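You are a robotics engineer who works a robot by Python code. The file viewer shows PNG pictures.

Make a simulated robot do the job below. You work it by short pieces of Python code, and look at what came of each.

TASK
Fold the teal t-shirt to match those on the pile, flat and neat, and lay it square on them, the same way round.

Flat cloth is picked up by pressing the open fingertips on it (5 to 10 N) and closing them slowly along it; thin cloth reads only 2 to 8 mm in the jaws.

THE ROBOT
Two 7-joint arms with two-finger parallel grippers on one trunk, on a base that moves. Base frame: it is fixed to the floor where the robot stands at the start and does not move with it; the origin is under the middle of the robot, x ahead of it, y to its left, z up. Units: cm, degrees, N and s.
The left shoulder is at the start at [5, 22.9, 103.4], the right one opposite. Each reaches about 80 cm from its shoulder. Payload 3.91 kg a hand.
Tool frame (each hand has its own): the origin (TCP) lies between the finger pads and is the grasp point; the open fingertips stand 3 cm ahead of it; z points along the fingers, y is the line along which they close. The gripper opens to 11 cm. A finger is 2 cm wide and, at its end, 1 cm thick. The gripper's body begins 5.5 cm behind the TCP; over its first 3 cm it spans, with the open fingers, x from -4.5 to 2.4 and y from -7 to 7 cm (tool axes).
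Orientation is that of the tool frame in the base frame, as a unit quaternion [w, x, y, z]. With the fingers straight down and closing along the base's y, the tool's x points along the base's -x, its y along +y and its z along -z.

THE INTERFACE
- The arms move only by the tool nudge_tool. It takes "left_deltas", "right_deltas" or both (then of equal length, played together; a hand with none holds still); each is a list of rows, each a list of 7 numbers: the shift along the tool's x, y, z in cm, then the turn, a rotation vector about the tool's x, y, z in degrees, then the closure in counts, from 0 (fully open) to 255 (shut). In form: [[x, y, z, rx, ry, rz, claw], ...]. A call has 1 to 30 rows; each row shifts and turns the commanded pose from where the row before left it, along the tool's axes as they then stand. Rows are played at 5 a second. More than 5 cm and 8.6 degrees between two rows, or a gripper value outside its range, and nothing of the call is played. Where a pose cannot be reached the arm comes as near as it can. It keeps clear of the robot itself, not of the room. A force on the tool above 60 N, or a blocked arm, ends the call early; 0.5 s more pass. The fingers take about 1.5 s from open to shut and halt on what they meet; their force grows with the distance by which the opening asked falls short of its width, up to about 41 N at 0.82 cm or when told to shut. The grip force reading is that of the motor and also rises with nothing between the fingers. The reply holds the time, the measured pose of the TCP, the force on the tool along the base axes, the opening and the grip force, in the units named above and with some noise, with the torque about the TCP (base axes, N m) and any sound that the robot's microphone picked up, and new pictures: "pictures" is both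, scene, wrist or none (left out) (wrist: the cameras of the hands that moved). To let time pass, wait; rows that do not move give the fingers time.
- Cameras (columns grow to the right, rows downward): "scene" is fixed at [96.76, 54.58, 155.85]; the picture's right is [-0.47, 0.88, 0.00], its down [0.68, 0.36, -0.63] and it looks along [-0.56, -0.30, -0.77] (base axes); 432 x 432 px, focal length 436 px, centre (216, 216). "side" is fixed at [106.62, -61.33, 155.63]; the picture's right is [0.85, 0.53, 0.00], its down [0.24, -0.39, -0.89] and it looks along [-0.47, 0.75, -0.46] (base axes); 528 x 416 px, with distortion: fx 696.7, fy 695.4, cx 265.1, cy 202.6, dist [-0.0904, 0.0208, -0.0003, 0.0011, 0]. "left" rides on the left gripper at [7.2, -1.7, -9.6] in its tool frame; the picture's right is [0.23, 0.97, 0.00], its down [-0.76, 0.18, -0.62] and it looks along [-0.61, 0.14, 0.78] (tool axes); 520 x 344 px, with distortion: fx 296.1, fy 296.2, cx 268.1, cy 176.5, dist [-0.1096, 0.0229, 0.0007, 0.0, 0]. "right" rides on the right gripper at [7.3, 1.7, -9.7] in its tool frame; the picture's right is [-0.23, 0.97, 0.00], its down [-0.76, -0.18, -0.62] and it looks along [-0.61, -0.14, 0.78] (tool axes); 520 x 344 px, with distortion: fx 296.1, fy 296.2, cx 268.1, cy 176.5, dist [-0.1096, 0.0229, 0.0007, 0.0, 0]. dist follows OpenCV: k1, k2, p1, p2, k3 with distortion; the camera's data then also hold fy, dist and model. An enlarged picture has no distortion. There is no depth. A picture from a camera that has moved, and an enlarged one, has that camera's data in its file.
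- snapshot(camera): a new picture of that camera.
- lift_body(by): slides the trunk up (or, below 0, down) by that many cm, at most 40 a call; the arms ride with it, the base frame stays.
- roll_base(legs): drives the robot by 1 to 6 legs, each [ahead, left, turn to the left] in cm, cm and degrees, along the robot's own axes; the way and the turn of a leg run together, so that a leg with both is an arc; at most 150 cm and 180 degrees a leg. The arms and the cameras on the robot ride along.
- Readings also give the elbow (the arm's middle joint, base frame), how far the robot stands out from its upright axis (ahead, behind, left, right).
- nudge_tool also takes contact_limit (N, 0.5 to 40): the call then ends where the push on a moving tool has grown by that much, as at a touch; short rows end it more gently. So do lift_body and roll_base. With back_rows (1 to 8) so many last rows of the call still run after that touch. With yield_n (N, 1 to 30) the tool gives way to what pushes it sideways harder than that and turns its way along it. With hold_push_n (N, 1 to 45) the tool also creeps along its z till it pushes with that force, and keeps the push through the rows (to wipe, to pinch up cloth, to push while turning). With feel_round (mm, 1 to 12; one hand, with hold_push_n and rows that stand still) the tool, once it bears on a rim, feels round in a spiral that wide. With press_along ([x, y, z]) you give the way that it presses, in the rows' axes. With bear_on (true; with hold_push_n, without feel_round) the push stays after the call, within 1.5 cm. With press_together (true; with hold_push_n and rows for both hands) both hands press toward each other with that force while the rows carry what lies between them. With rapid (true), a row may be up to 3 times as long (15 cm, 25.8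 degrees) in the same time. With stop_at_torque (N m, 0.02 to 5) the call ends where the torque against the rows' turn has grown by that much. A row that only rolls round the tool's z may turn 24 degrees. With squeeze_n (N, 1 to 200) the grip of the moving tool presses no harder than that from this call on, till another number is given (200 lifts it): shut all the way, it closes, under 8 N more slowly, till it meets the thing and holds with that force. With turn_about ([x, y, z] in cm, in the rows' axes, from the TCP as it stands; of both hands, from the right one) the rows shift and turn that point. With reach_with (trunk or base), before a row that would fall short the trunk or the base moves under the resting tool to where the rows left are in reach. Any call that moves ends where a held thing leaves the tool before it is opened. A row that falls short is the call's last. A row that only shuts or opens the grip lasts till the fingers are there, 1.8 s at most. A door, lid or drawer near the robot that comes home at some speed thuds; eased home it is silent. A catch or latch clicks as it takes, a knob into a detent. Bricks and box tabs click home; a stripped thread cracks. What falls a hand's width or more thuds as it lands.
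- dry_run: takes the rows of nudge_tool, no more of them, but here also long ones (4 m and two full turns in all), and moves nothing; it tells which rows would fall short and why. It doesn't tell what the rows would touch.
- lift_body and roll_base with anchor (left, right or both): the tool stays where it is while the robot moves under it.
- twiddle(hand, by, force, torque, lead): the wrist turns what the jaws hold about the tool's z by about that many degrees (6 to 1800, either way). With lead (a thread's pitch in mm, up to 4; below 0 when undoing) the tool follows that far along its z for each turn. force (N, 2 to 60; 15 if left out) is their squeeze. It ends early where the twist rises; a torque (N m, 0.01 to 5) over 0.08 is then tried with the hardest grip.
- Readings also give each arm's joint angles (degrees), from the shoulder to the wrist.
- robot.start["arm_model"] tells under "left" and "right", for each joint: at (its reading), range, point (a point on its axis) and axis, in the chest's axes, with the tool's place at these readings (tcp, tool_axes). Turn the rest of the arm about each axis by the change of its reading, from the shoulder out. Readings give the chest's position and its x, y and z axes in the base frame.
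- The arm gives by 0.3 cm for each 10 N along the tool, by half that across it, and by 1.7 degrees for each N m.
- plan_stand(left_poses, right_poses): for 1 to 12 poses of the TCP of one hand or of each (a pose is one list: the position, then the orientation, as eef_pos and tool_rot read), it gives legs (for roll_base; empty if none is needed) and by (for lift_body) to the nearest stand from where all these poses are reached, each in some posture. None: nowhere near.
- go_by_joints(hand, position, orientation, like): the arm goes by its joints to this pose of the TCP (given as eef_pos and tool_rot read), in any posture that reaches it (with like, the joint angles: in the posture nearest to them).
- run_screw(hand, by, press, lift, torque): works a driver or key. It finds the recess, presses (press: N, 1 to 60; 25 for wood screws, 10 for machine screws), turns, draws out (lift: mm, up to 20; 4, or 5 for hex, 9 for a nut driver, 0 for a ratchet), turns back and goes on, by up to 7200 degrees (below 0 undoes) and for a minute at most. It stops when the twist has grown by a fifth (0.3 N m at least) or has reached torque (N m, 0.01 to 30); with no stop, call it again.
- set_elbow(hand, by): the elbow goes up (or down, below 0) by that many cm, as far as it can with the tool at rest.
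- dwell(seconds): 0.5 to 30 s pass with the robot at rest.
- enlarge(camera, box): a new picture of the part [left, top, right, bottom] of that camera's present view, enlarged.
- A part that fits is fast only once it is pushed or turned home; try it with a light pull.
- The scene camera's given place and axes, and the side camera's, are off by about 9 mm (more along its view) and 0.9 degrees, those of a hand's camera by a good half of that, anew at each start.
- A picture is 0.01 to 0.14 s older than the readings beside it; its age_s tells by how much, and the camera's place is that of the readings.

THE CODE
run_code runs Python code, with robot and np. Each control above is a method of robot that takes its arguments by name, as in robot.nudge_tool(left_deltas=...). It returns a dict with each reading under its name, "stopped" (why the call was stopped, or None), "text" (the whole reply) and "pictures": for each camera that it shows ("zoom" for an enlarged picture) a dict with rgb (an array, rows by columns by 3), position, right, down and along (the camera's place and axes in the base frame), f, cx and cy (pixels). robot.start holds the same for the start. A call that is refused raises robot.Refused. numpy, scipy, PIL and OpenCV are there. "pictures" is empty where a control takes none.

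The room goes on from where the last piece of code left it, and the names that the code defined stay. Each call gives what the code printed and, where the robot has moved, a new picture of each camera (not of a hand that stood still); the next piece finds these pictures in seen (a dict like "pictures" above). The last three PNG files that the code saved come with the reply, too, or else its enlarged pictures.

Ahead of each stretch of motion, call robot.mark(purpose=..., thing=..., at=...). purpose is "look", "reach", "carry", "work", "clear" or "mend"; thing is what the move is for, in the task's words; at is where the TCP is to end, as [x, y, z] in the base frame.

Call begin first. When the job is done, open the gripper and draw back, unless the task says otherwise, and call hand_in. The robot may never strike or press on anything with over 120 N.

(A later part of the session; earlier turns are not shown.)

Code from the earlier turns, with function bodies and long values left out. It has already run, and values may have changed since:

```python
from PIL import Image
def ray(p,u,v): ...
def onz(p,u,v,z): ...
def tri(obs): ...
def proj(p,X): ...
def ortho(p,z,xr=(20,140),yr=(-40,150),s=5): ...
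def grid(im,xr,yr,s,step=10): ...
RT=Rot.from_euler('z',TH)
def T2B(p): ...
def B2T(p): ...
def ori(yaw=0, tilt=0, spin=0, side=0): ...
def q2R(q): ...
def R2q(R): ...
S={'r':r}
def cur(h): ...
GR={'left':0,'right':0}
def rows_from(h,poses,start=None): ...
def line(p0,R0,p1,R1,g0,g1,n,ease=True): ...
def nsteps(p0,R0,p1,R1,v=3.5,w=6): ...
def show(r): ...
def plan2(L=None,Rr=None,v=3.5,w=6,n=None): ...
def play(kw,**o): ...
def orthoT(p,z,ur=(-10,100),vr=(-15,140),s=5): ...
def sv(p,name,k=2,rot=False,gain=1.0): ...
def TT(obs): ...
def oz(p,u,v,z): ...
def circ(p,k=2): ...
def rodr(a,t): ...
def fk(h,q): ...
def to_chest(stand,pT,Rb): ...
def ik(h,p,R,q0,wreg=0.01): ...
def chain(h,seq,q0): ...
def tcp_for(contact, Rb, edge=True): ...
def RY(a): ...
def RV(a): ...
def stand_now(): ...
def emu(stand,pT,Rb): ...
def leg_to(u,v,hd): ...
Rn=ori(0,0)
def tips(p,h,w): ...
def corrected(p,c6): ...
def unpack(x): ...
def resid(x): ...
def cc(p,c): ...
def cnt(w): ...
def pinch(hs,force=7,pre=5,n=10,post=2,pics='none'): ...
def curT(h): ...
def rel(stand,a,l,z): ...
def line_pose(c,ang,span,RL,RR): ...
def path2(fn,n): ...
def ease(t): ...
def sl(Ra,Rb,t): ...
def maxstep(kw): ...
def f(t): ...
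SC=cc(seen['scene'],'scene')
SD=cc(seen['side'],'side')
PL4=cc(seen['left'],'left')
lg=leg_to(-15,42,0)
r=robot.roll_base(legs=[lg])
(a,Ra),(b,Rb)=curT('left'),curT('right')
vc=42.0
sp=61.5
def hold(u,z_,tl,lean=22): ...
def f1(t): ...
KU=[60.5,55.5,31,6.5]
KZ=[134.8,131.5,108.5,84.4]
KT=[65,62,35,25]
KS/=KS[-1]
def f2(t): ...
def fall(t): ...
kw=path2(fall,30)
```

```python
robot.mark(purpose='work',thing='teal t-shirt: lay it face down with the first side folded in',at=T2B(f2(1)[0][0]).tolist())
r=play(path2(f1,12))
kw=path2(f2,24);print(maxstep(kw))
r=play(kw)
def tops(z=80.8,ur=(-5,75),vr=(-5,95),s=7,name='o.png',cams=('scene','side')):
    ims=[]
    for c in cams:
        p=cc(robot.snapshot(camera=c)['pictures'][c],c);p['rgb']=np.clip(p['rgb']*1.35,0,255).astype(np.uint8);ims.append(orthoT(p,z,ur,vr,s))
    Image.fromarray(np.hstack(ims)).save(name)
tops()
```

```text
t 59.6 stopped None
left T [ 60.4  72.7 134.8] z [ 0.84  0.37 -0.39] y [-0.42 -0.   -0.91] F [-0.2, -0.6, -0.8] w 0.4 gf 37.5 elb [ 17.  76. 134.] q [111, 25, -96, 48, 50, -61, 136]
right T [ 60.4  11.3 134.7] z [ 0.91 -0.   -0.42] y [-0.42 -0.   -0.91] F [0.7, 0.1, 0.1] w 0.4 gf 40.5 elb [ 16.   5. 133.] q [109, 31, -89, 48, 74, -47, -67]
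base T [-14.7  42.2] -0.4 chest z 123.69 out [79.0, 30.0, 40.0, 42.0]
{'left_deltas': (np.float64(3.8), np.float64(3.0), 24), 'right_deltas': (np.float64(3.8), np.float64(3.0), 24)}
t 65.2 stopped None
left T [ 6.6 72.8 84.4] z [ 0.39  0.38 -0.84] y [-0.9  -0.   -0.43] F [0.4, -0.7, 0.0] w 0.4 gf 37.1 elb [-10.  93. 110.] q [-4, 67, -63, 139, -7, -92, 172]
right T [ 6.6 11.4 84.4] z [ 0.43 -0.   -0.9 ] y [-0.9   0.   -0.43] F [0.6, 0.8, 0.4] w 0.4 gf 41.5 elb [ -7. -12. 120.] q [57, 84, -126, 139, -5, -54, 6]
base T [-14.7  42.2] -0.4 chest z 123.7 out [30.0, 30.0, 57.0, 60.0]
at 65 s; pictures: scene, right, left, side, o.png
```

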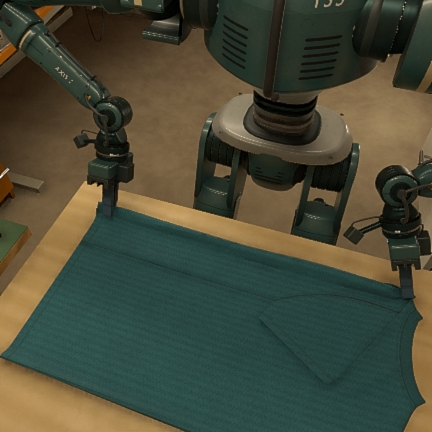

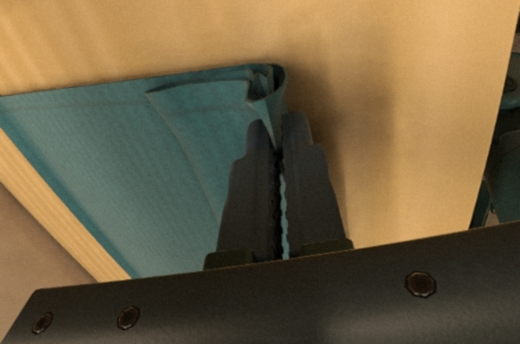

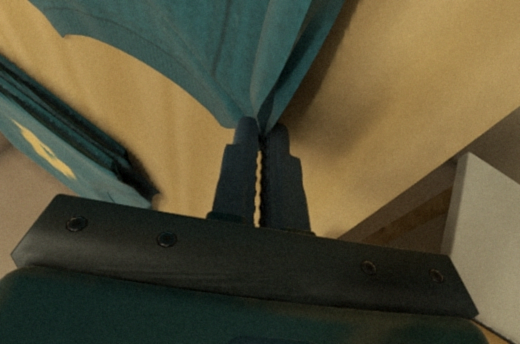

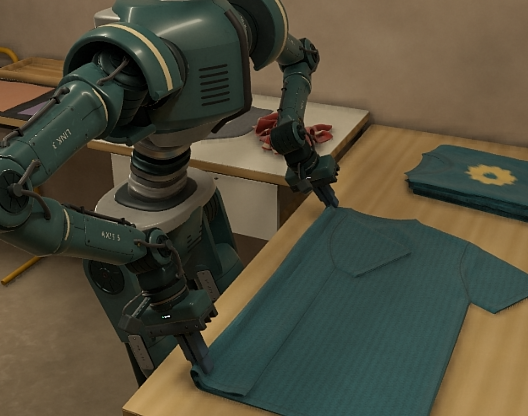

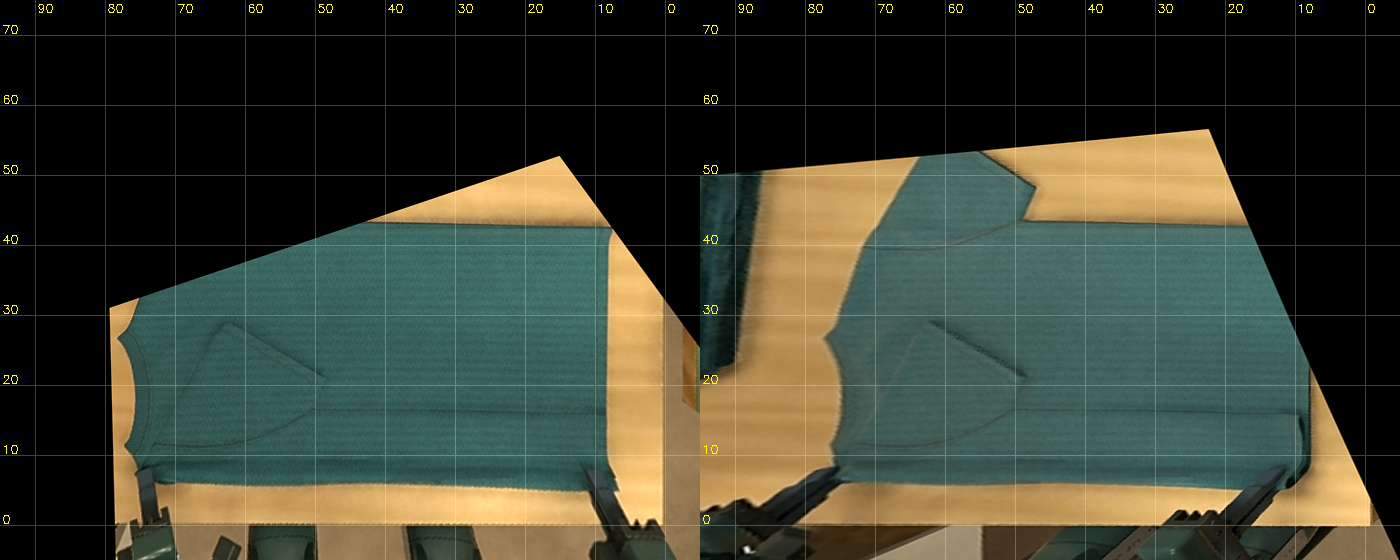

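```python
def wp_path(h,wps):
    # wps: list of (posT,R,grip,nrows); straight pieces without stops
    p,R=cur(h);g=GR[h];out=[]
    for (pt,R2,g2,n_) in wps:
        p2=T2B(pt);out+=line(p,R,p2,R2,g,g2,n_,ease=False);p,R,g=p2,R2,g2
    return rows_from(h,out)
(a,Ra),(b,Rb)=curT('left'),curT('right')
g=cnt(4.5)
kw={'left_deltas':wp_path('left',[(a+[-1.0,0,0.5],Ra,g,5),(a+[-1.0,-1,4.5],RV(8)*RY(90)*ori(0,14),g,3),([14,70,94],ori(90,6),g,3),([47,62,109],ori(100),cnt(3.8),9)]),
    'right_deltas':wp_path('right',[(b+[-1.0,0,0.5],Rb,g,5),(b+[-1.0,0,4.5],RV(8)*RY(90)*Rn,g,3),([13,11,94],ori(90),g,3),([37,11,109],ori(90),cnt(3.8),9)])}
print(maxstep(kw));d=robot.dry_run(**kw);print(d['text'])
if 'every row' in d['text']:
    robot.mark(purpose='clear',thing='teal t-shirt, first fold',at=T2B([14,70,94]).tolist())
    r=play(kw);tops()
```

```text
{'left_deltas': (np.float64(4.1), np.float64(6.4), 20), 'right_deltas': (np.float64(3.1), np.float64(5.7), 20)}
left hand would fall short: row 7, 8, 9, 10, 11 (row 7: joint 4 at its end (1 is at the shoulder); short by 1.3 cm and 6.0 degrees; another posture of the arm reaches the last pose; with reach_with the robot looks for a place from which the rows are in reach)
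right hand would fall short: row 7, 8 (row 7: joint 4 at its end (1 is at the shoulder); short by 0.5 cm and 2.0 degrees; another posture of the arm reaches the last pose; with reach_with the robot looks for a place from which the rows are in reach)
at 65 s; pictures: scene, side
```

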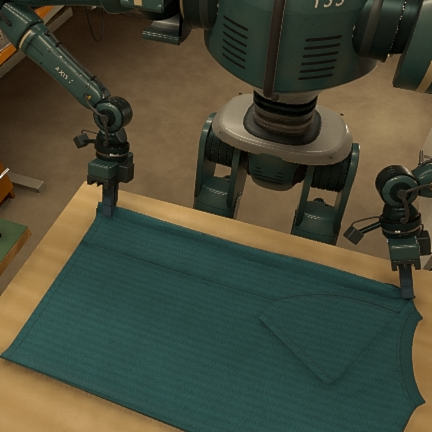

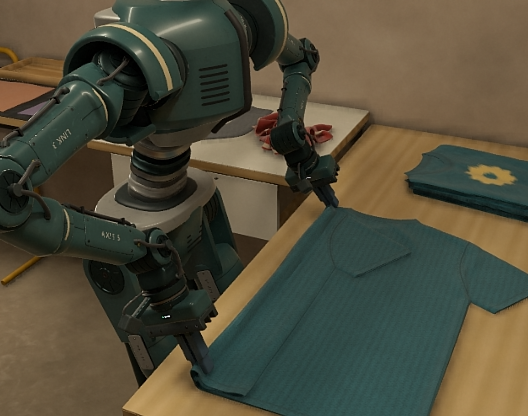

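```python
kw={'left_deltas':wp_path('left',[(a+[-0.5,0,0.4],RV(18)*RY(90)*ori(0,20),g,5),(a+[0.3,1.5,3.8],RV(-8)*RY(90)*ori(0,10),g,4),([17,73,92],RV(-8)*ori(90,3),g,3),([47,62,109],ori(100),cnt(3.8),9)]),
    'right_deltas':wp_path('right',[(b+[-0.5,0,0.4],RV(18)*RY(90)*Rn,g,5),(b+[0.3,-1,3.8],RV(-8)*RY(90)*Rn,g,4),([16,10,92],RV(-8)*ori(90),g,3),([37,11,109],ori(90),cnt(3.8),9)])}
print(maxstep(kw));d=robot.dry_run(**kw);print(d['text'])
if 'every row' in d['text']:
    robot.mark(purpose='clear',thing='teal t-shirt, first fold',at=T2B([47,62,109]).tolist())
    r=play(kw);tops()
```

```text
{'left_deltas': (np.float64(4.0), np.float64(7.0), 21), 'right_deltas': (np.float64(3.3), np.float64(6.5), 21)}
every row is in reach
t 70.1 stopped None
left T [ 47.  62. 109.] z [-0.01 -0.01 -1.  ] y [-0.98 -0.17  0.01] F [-0.4, 0.3, 0.2] w 3.94 gf 0.1 elb [ 20.  74. 122.] q [85, 20, -66, 49, 72, -103, 127]
right T [ 37.   11.1 108.9] z [-0.  0. -1.] y [-1. -0.  0.] F [-0.1, 0.2, 0.1] w 3.84 gf 0.1 elb [ 11.  -3. 126.] q [96, 50, -92, 83, 94, -93, -57]
base T [-14.7  42.2] -0.4 chest z 123.73 out [68.0, 30.0, 39.0, 51.0]
at 70 s; pictures: scene, right, left, side, o.png
```

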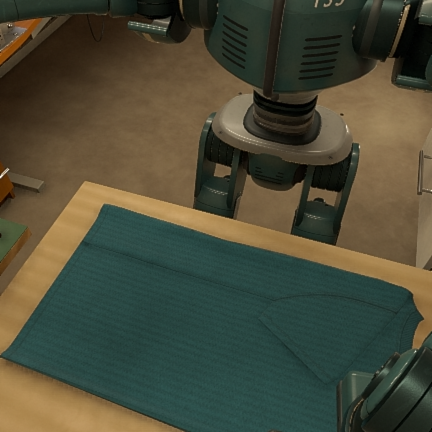

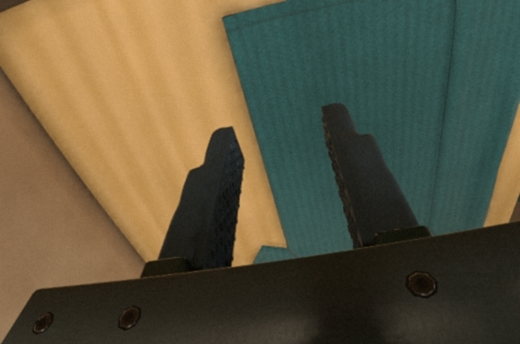

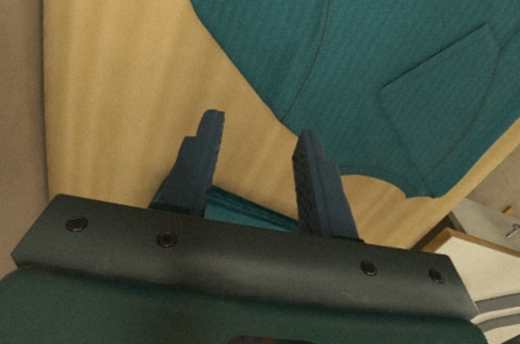

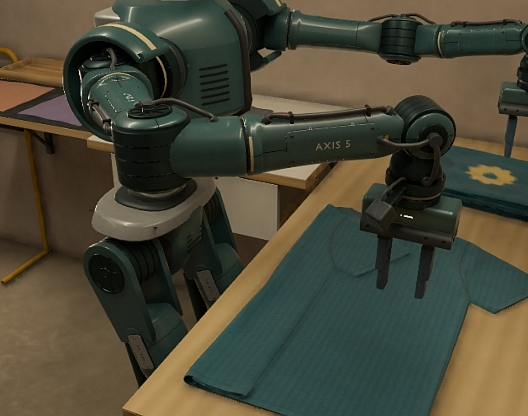

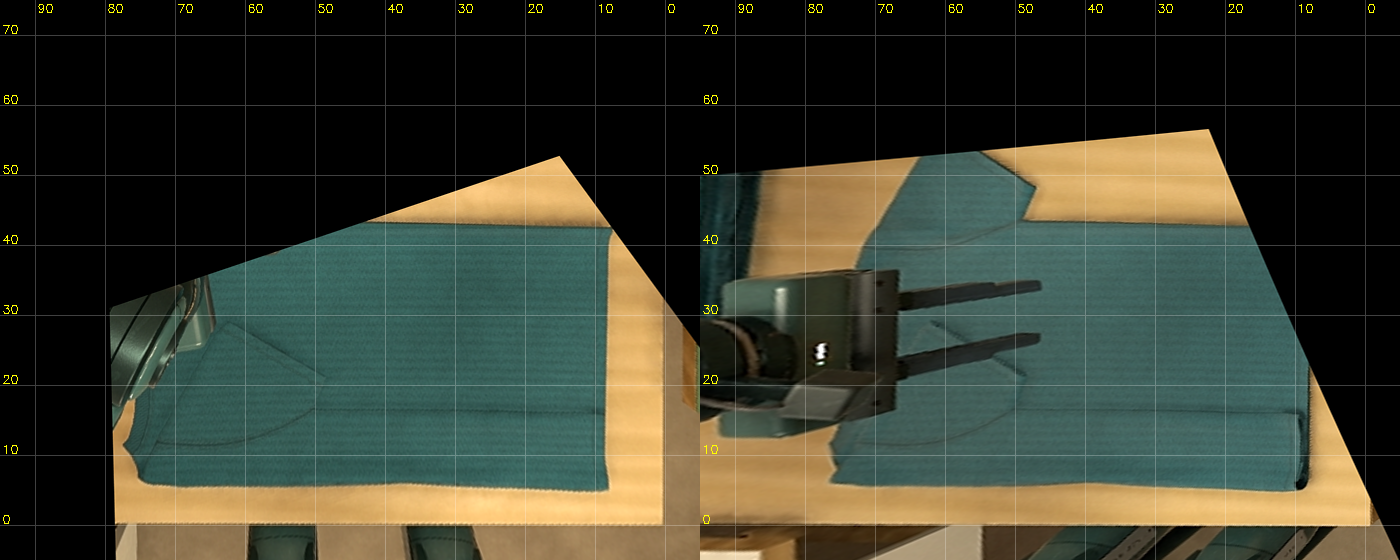

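```python
RH=cc(seen['right'],'right');print('hem far corner',oz(RH,223,16,80.5))
robot.mark(purpose='reach',thing='teal t-shirt, far sleeve and far hem corner',at=T2B([53,60.5,83.5]).tolist())
r=robot.lift_body(by=-15.5);show(r)
lg=leg_to(-12.3,42,-3);print(lg)
r=robot.roll_base(legs=[lg]);show(r);print(stand_now())
def wtop(h,z,ur,vr,s=15,gain=1.4):
    p=cc(robot.snapshot(camera=h)['pictures'][h],h);p['rgb']=np.clip(p['rgb']*gain,0,255).astype(np.uint8);return orthoT(p,z,ur,vr,s)
Image.fromarray(np.hstack([wtop('left',80.5,(25,62),(45,82)),wtop('right',80.5,(25,62),(2,39))])).save('o.png')
```

```text
hem far corner [42.3  9.  80.5]
t 72.7 stopped None
left T [47.  62.  93.5] z [-0.   -0.01 -1.  ] y [-0.98 -0.17  0.  ] F [0.0, 0.0, -0.2] w 3.94 gf 0.1 elb [ 20.  73. 106.] q [85, 20, -66, 49, 72, -103, 127]
right T [37.  11.  93.5] z [-0.  0. -1.] y [-1. -0.  0.] F [0.0, 0.3, -0.1] w 3.84 gf 0.1 elb [ 11.  -3. 111.] q [98, 50, -94, 83, 95, -93, -57]
base T [-14.7  42.2] -0.4 chest z 108.22 out [68.0, 30.0, 39.0, 52.0]
[2.8183306937643686, 0.030805543343893498, -2.5999999999999996]
t 75.5 stopped stopped in leg 1: the robot was blocked (trunk on something outside, left, 0.80 m up); the commanded pose is now the measured one
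left T [48.7 60.7 93.4] z [-0.   -0.01 -1.  ] y [-0.99 -0.15  0.  ] F [-0.3, 0.3, 0.6] w 3.94 gf 0.2 elb [ 22.  73. 106.] q [85, 20, -66, 49, 72, -103, 127]
right T [37.7  9.9 93.4] z [-0.  0. -1.] y [-1.    0.02  0.  ] F [0.0, 0.2, -0.1] w 3.84 gf 0.1 elb [ 11.  -4. 111.] q [98, 50, -94, 83, 95, -92, -57]
base T [-14.1  42.3] -1.6 chest z 108.22 out [68.0, 30.0, 39.0, 52.0]
(np.float64(-13.85198386211565), np.float64(42.07027267660251), -1.6000000000000005, 108.22)
at 76 s; pictures: scene, right, left, side, o.png
```

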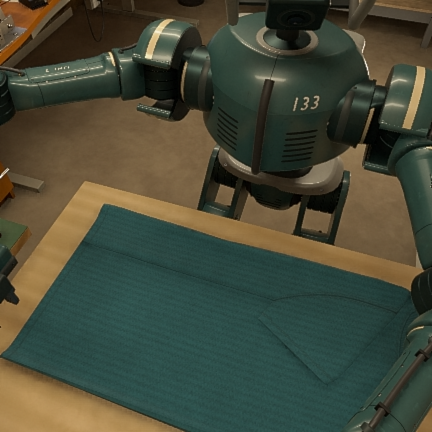

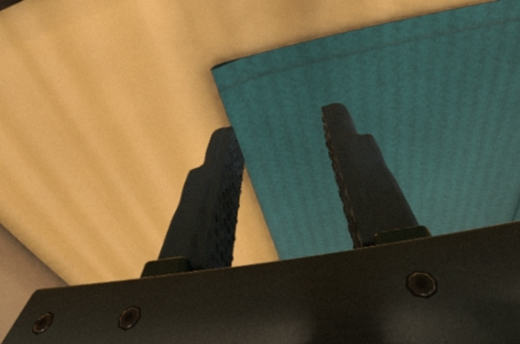

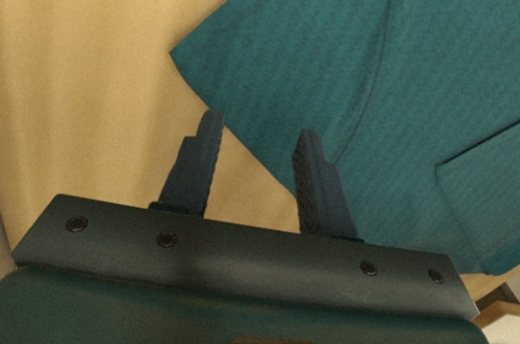

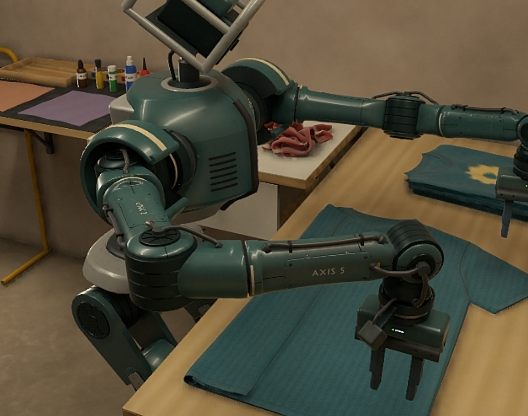

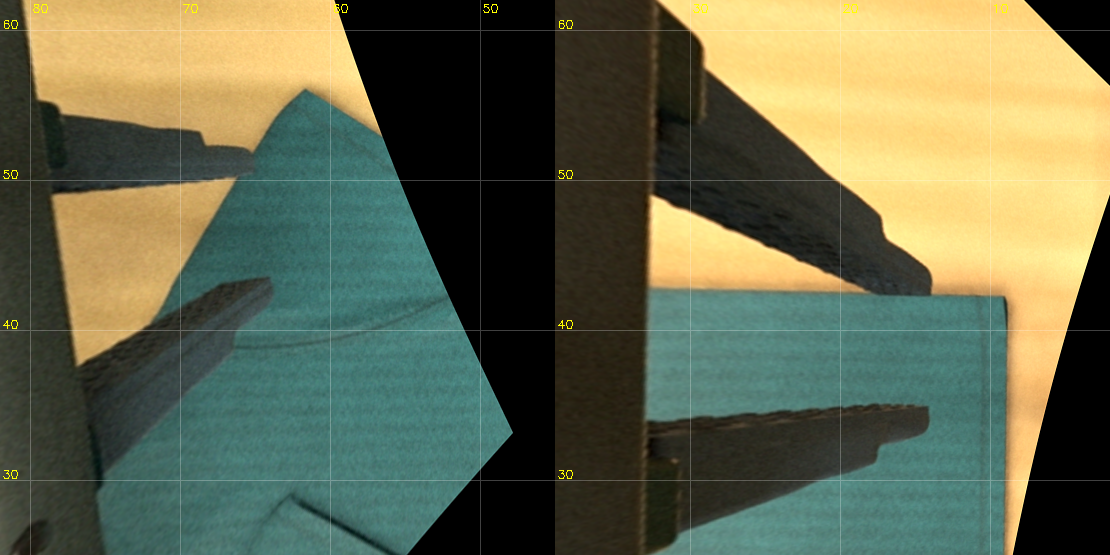

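```python
RLg=ori(105,-15);RRg=ori(90,0)
pl=tcp_for([51.8,60.6,80.45],RLg,edge=False);pl[2]+=0.25;pr=np.array([39.3,11.4,83.5])
chain('left',[('G2',stand_now(),pl,RLg)],S['r']['left_joint angles'])
kw=plan2((pl+[0,0,0.7],RLg,cnt(3.9)),(pr+[0,0,0.7],RRg,cnt(3.9)),n=6)
d=robot.dry_run(**kw);print(d['text'])
if 'every row' in d['text']:
    robot.mark(purpose='reach',thing='teal t-shirt, far sleeve and far hem corner',at=T2B(pl).tolist())
    r=play(kw)
    def pinch2(force=7,pre=5,n=7,post=2):
        kw={}
        for h in ('left','right'):
            g0=GR[h];kw[h+'_deltas']=[[0]*6+[g0]]*pre+[[0]*6+[g0+(255-g0)*(i+1)/n] for i in range(n)]+[[0]*6+[255]]*post
        return play(kw,hold_push_n=force)
    r=pinch2()
```

```text
l G2         err 0.0 0.0 q [75, 20, -62, 39, 76, -85, 121] elbow [ 21.  73. 101.] rel [ 65.  21. -25.]
every row is in reach
t 77.2 stopped None
left T [51.6 61.3 84.3] z [ 0.07 -0.25 -0.97] y [-0.97 -0.26  0.  ] F [-0.3, 0.1, 0.2] w 3.94 gf 0.0 elb [ 21.  73. 101.] q [75, 20, -59, 39, 74, -86, 121]
right T [39.2 11.3 84.2] z [-0.  0. -1.] y [-1.  0.  0.] F [0.3, 0.3, 0.3] w 3.84 gf 0.1 elb [ 13.  -2. 107.] q [87, 46, -95, 79, 90, -83, -58]
base T [-14.1  42.3] -1.6 chest z 108.23 out [70.0, 30.0, 39.0, 50.0]
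t 81.6 stopped None
left T [51.7 61.  83.5] z [ 0.07 -0.25 -0.96] y [-0.97 -0.26 -0.  ] F [-0.4, -0.6, 7.7] w 0.19 gf 41.0 elb [ 21.  72. 101.] q [74, 19, -59, 38, 74, -85, 121]
right T [39.2 11.4 83.7] z [ 0.01  0.   -1.  ] y [-1.    0.   -0.01] F [0.9, 0.3, 6.2] w 0.25 gf 40.9 elb [ 13.  -2. 107.] q [87, 46, -95, 79, 89, -82, -58]
base T [-14.1  42.3] -1.6 chest z 108.22 out [70.0, 30.0, 38.0, 50.0]
at 82 s; pictures: scene, right, left, side
```

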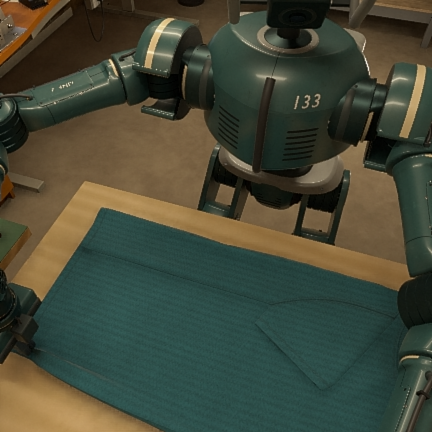

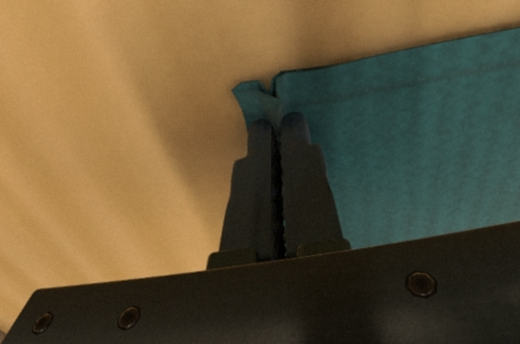

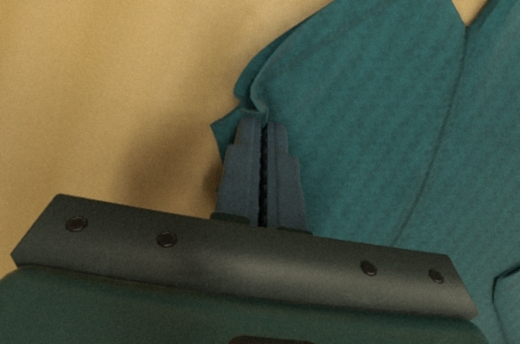

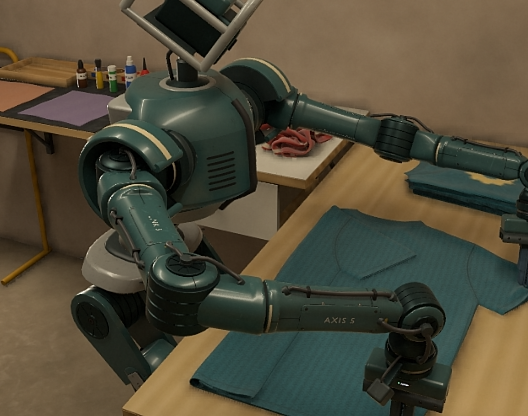

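```python
tops(ur=(-2,58),vr=(0,90),s=8)
a_=robot.enlarge(camera='right',box=[200,55,340,150])['pictures']['zoom'];sv(a_,'a.png',1.6,gain=2.2)
b_=robot.enlarge(camera='left',box=[180,40,340,170])['pictures']['zoom'];sv(b_,'b.png',1.6,gain=2)
```

```text
at 82 s; pictures: o.png, a.png, b.png
```

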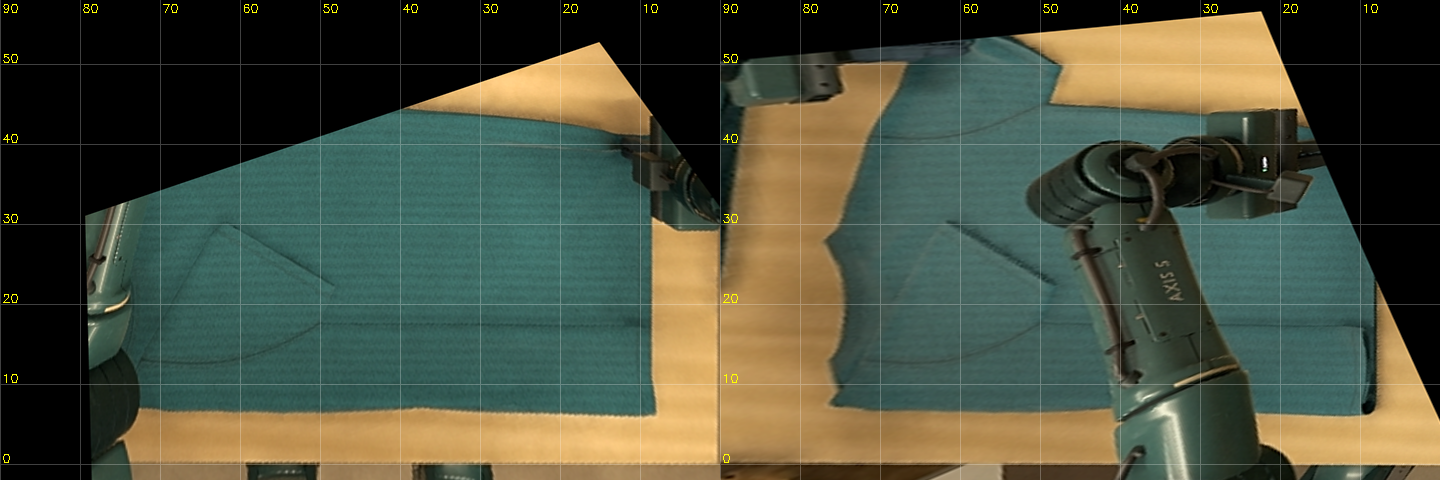

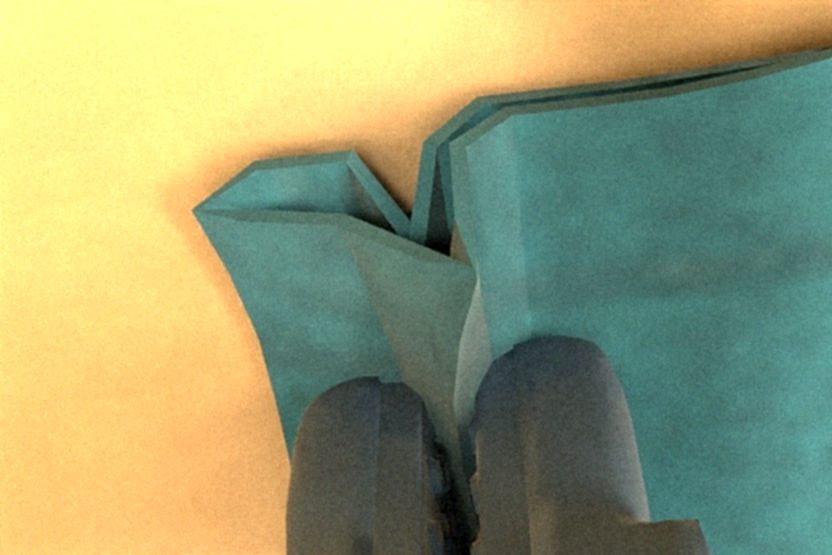

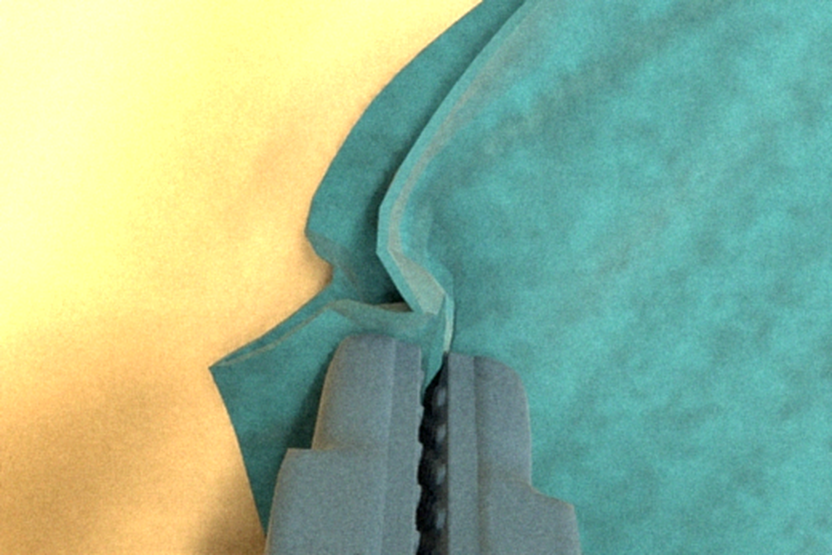

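```python
def tipT(h): p,R=curT(h); return p+3*(RT.inv()*R).apply([0,0,1])
def from_tip(tip,R): return np.array(tip,float)-3*(RT.inv()*R).apply([0,0,1])
tL,tR=tipT('left'),tipT('right');print(tL,tR)
def arc(s,x0,x1,H,z0,z1,pw=1.6):
    th=np.pi*s;c,sn=np.cos(th),np.sin(th);k=(abs(c)**pw+abs(sn)**pw)**(-1/pw)
    return (x0+x1)/2+(x0-x1)/2*c*k, z0+(z1-z0)*s+H*sn*k
def fold2(s):
    xl,zl=arc(s,tL[0],17.7,14.5,tL[2],82.0);xr,zr=arc(s,tR[0],29.0,4.6,tR[2],81.9)
    tl=40*max(0,(s-0.35)/0.65)
    Rl=RV(tl)*ori(105-28*s,-15+8*s);Rr_=RV(tl)*ori(90,0)
    return (from_tip([xl,tL[1],zl],Rl),Rl),(from_tip([xr,tR[1],zr],Rr_),Rr_)
st3=(-22,49,20,108.2)
chain('left',[(str(s),st3,*fold2(s)[0]) for s in (.5,.75,1)],S['r']['left_joint angles'])
chain('right',[(str(s),st3,*fold2(s)[1]) for s in (.5,.75,1)],S['r']['right_joint angles'])
kw=path2(lambda t:fold2(0.5*ease(t)),11);print(maxstep(kw));d=robot.dry_run(**kw);print(d['text'])
if 'every row' in d['text']:
    robot.mark(purpose='work',thing='teal t-shirt: fold the second side in',at=T2B(fold2(1)[0][0]).tolist())
    r=play(kw)
```

```text
[51.91525688 60.20259329 80.59633217] [39.26773891 11.44157792 80.70011993]
l 0.5        err 0.0 0.0 q [90, -7, -66, 47, 78, -93, 122] elbow [  5.  78. 109.] rel [57. -8. -9.]
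l 0.75       err 0.0 0.0 q [78, 16, -71, 103, 65, -88, 144] elbow [  1.  89. 102.] rel [ 46.  -4. -14.]
l 1          err 0.0 0.0 q [61, 24, -82, 124, 30, -83, 149] elbow [-5. 91. 94.] rel [ 40.  -2. -24.]
r 0.5        err 0.0 0.0 q [89, 91, -90, 96, 86, -81, -65] elbow [  3.   1. 108.] rel [ 39. -54. -19.]
r 0.75       err 0.0 0.0 q [87, 106, -95, 115, 74, -62, -56] elbow [ -5.  -2. 108.] rel [ 36. -53. -21.]
r 1          err 0.0 0.0 q [89, 115, -109, 125, 48, -42, -41] elbow [-11.  -2. 108.] rel [ 33. -52. -24.]
{'left_deltas': (np.float64(2.9), np.float64(3.2), 11), 'right_deltas': (np.float64(1.0), np.float64(2.8), 11)}
every row is in reach
t 84.3 stopped None
left T [34.4 60.8 98.3] z [ 0.15 -0.19 -0.97] y [-0.99 -0.02 -0.15] F [-0.2, 0.0, -0.3] w 0.19 gf 40.8 elb [ 14.  86. 104.] q [76, 47, -55, 105, 85, -102, 145]
right T [33.7 11.5 88.5] z [ 0.15 -0.   -0.99] y [-0.99  0.   -0.15] F [0.1, 0.3, 0.0] w 0.22 gf 41.5 elb [  7.  -7. 108.] q [91, 59, -92, 103, 84, -82, -47]
base T [-14.1  42.3] -1.6 chest z 108.18 out [53.0, 30.0, 52.0, 55.0]
at 85 s; pictures: scene, right, left, side
```

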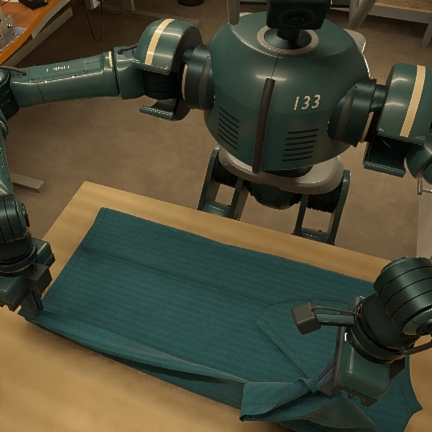

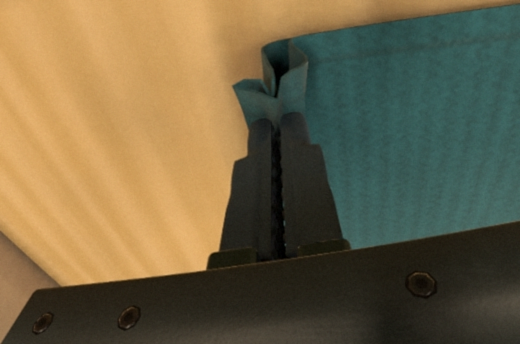

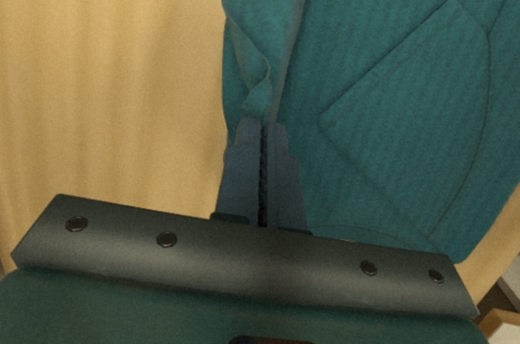

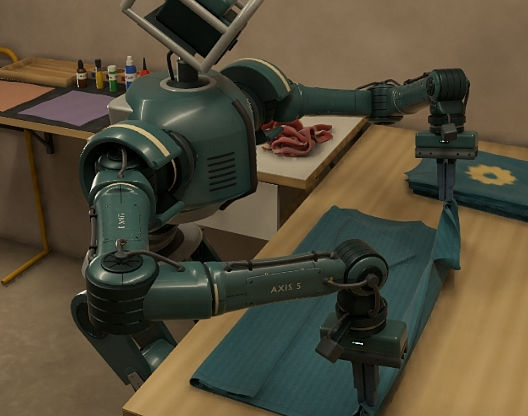

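```python
lg=leg_to(-23,43,4);print(lg)
r=robot.roll_base(legs=[lg],anchor='both');show(r)
kw=path2(lambda t:fold2(0.5+0.5*ease(t)),11);print(maxstep(kw));d=robot.dry_run(**kw);print(d['text'])
if 'every row' in d['text']:
    r=play(kw);tops(z=81,ur=(-2,48),vr=(0,90),s=8)
```

```text
[-9.143341816062234, 1.1034689430013929, 5.6000000000000005]
t 87.6 stopped None
left T [34.4 60.5 98.3] z [ 0.15 -0.19 -0.97] y [-0.99 -0.01 -0.15] F [-0.5, 0.1, -0.2] w 0.19 gf 41.5 elb [  8.  80. 106.] q [82, 26, -60, 72, 78, -99, 129]
right T [33.6 11.1 88.5] z [ 0.15  0.   -0.99] y [-0.99 -0.   -0.15] F [0.3, 0.5, -0.1] w 0.22 gf 40.6 elb [  4.  -3. 108.] q [90, 56, -92, 83, 86, -81, -58]
base T [-22.9  42.7] 3.6 chest z 108.49 out [63.0, 30.0, 42.0, 53.0]
{'left_deltas': (np.float64(3.0), np.float64(4.3), 11), 'right_deltas': (np.float64(1.0), np.float64(3.8), 11)}
every row is in reach
t 90.9 stopped None
left T [15.9 60.5 84.3] z [ 0.62 -0.12 -0.78] y [-0.75  0.23 -0.62] F [-0.2, -0.2, 0.2] w 0.19 gf 40.9 elb [-5. 91. 97.] q [51, 54, -72, 138, 30, -79, 151]
right T [27.  11.5 84.3] z [ 0.64 -0.   -0.77] y [-0.77 -0.   -0.64] F [0.5, -0.2, 1.0] w 0.22 gf 40.6 elb [ -6.  -9. 106.] q [77, 77, -95, 120, 42, -53, -26]
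base T [-22.9  42.7] 3.6 chest z 108.44 out [51.0, 30.0, 54.0, 59.0]
at 92 s; pictures: scene, right, left, side, o.png
```

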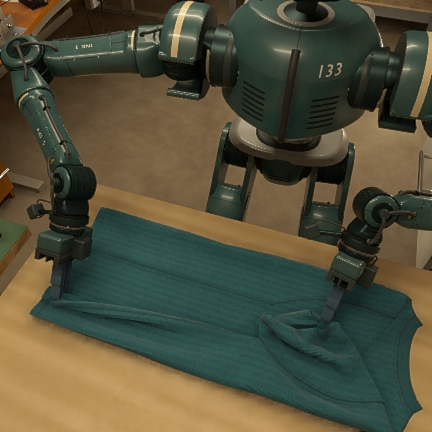

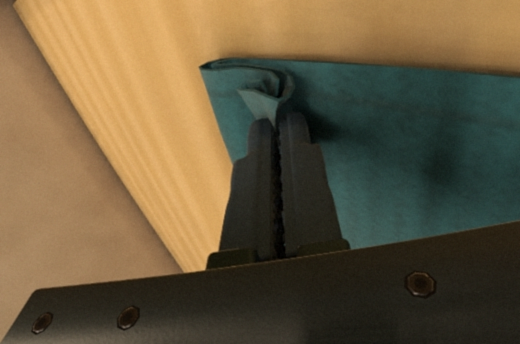

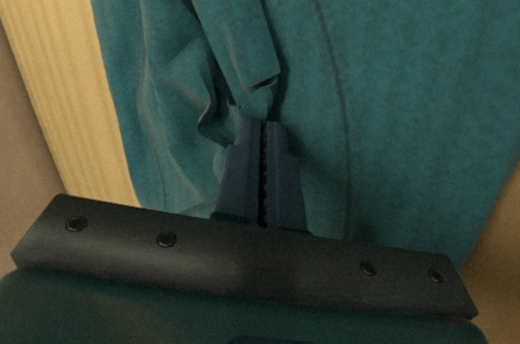

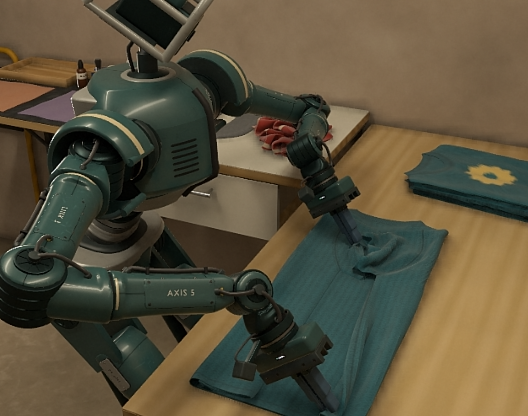

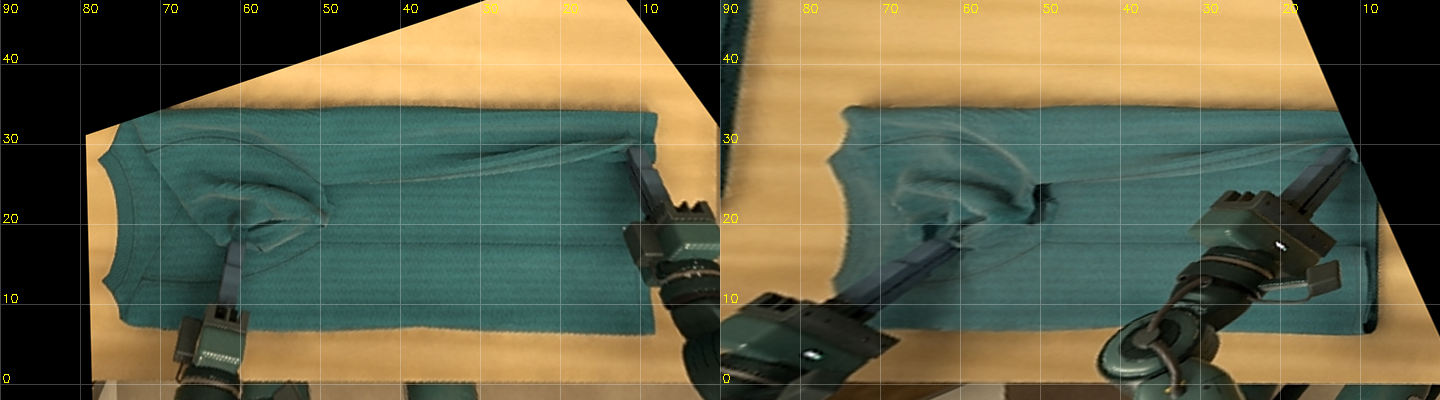

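```python
a_=robot.enlarge(camera='scene',box=[245,280,385,400])['pictures']['zoom'];sv(a_,'a.png',2,gain=2)
b_=robot.enlarge(camera='side',box=[315,205,445,305])['pictures']['zoom'];sv(b_,'b.png',2,gain=1.7)
c_=robot.enlarge(camera='left',box=[110,0,370,220])['pictures']['zoom'];sv(c_,'c.png',1.8,gain=2)
```

```text
at 92 s; pictures: a.png, b.png, c.png
```

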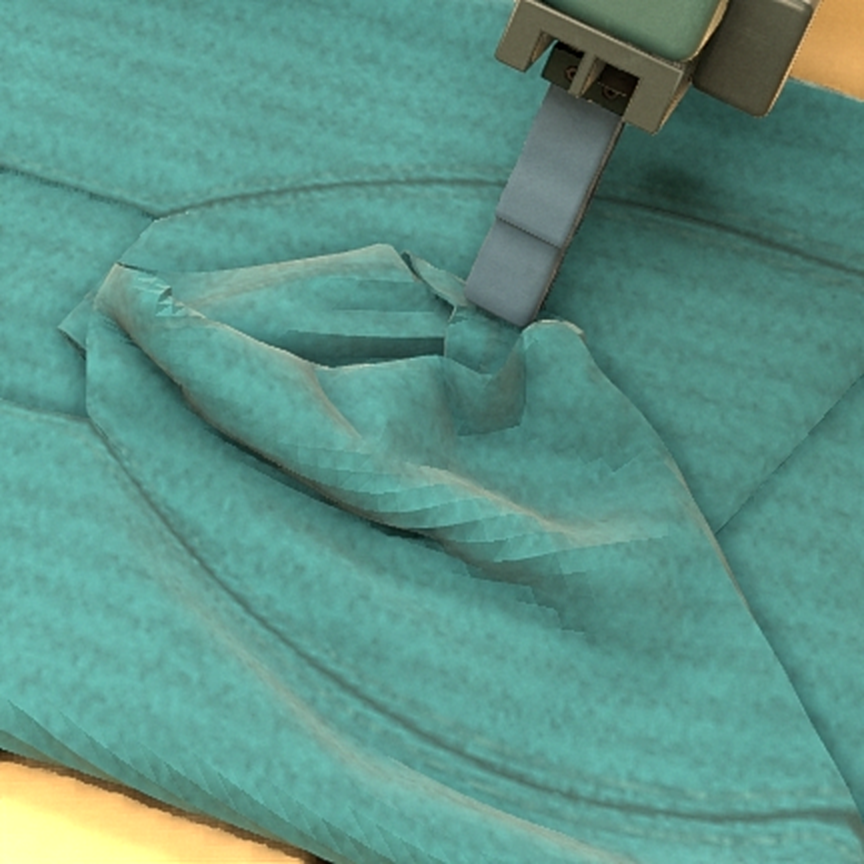

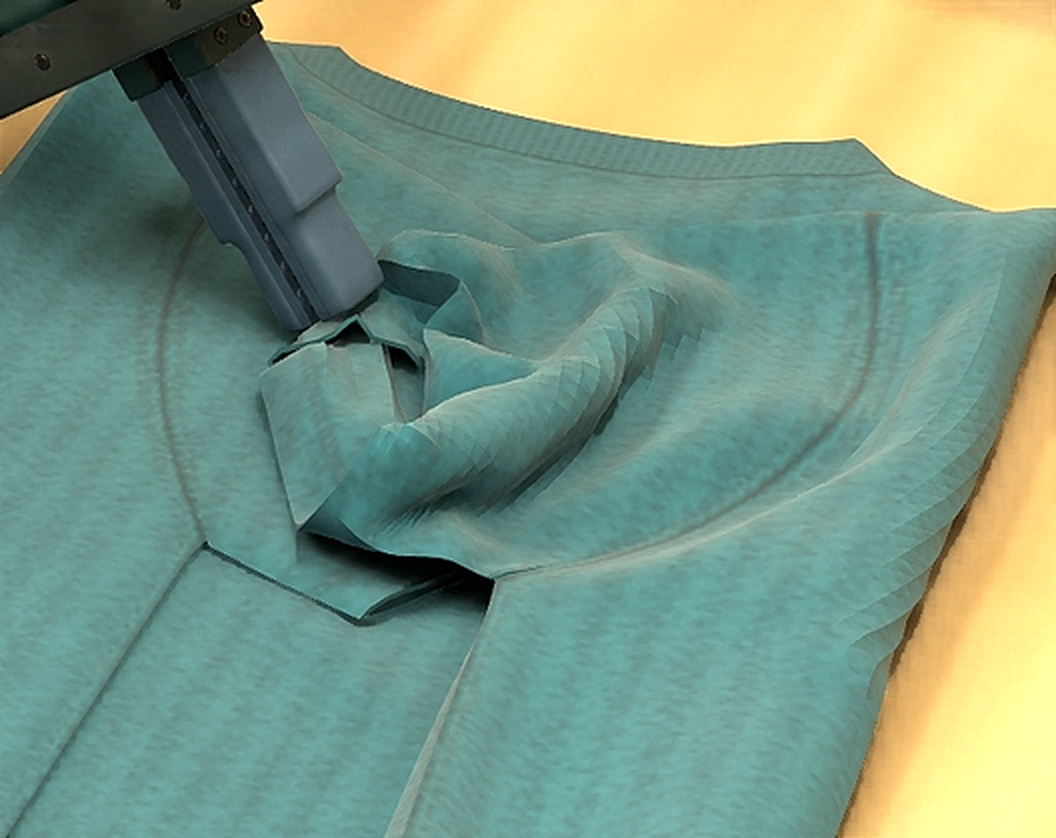

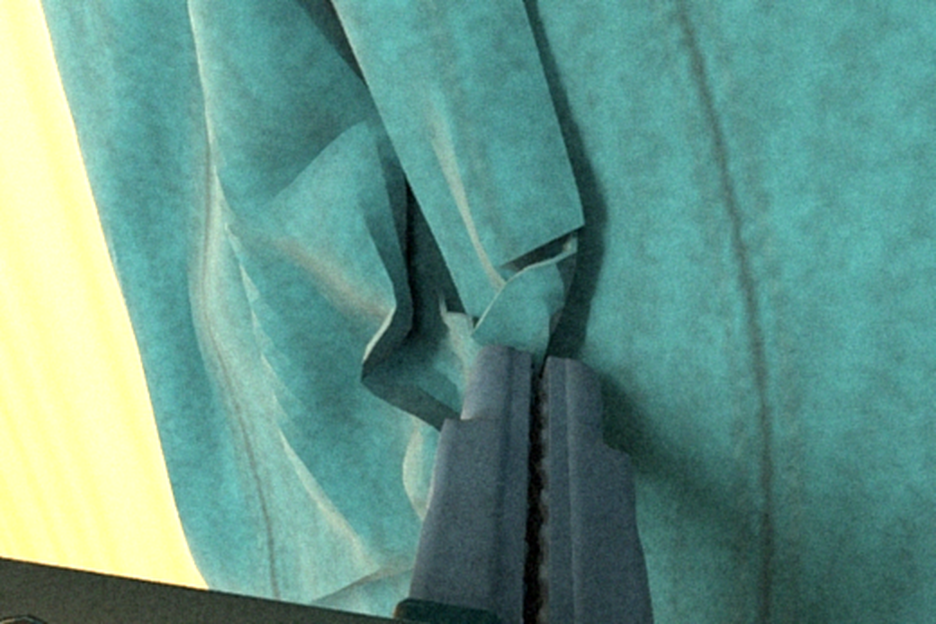

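```python
(a,Ra),(b,Rb)=curT('left'),curT('right')
g=cnt(4.0)
kw={'left_deltas':wp_path('left',[(a+[-0.8,0,1.0],RV(-10)*Ra,g,5),(a+[-1.5,0,6],RV(-32)*Ra,g,5)]),
    'right_deltas':wp_path('right',[(b+[-0.8,0,1.0],RV(-10)*Rb,g,5),(b+[-2,0,6],RV(-32)*Rb,g,5)])}
print(maxstep(kw));d=robot.dry_run(**kw);print(d['text'])
if 'every row' in d['text']:
    robot.mark(purpose='clear',thing='teal t-shirt, second fold',at=T2B(a+[-1.5,0,6]).tolist())
    r=play(kw);tops(z=81,ur=(-2,48),vr=(0,90),s=8)
    b_=robot.enlarge(camera='side',box=[315,205,445,305])['pictures']['zoom'];sv(b_,'b.png',2,gain=1.7)
    a_=robot.enlarge(camera='scene',box=[20,250,160,370])['pictures']['zoom'];sv(a_,'a.png',2,gain=2)
```

```text
{'left_deltas': (np.float64(1.0), np.float64(4.4), 10), 'right_deltas': (np.float64(1.0), np.float64(4.4), 10)}
every row is in reach
t 94.1 stopped None
left T [14.3 60.6 90.4] z [ 0.11 -0.12 -0.99] y [-0.96  0.23 -0.14] F [-0.4, -0.1, -0.1] w 4.0 gf 0.0 elb [  0.  89. 101.] q [67, 47, -62, 125, 79, -98, 145]
right T [25.  11.5 90.3] z [ 0.14  0.01 -0.99] y [-0.99 -0.01 -0.14] F [0.2, 0.1, 0.2] w 4.03 gf 0.1 elb [ -2.  -7. 109.] q [92, 68, -91, 106, 86, -84, -49]
base T [-22.9  42.7] 3.6 chest z 108.47 out [51.0, 30.0, 51.0, 57.0]
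at 94 s; pictures: scene, right, left, side, o.png, b.png, a.png
```

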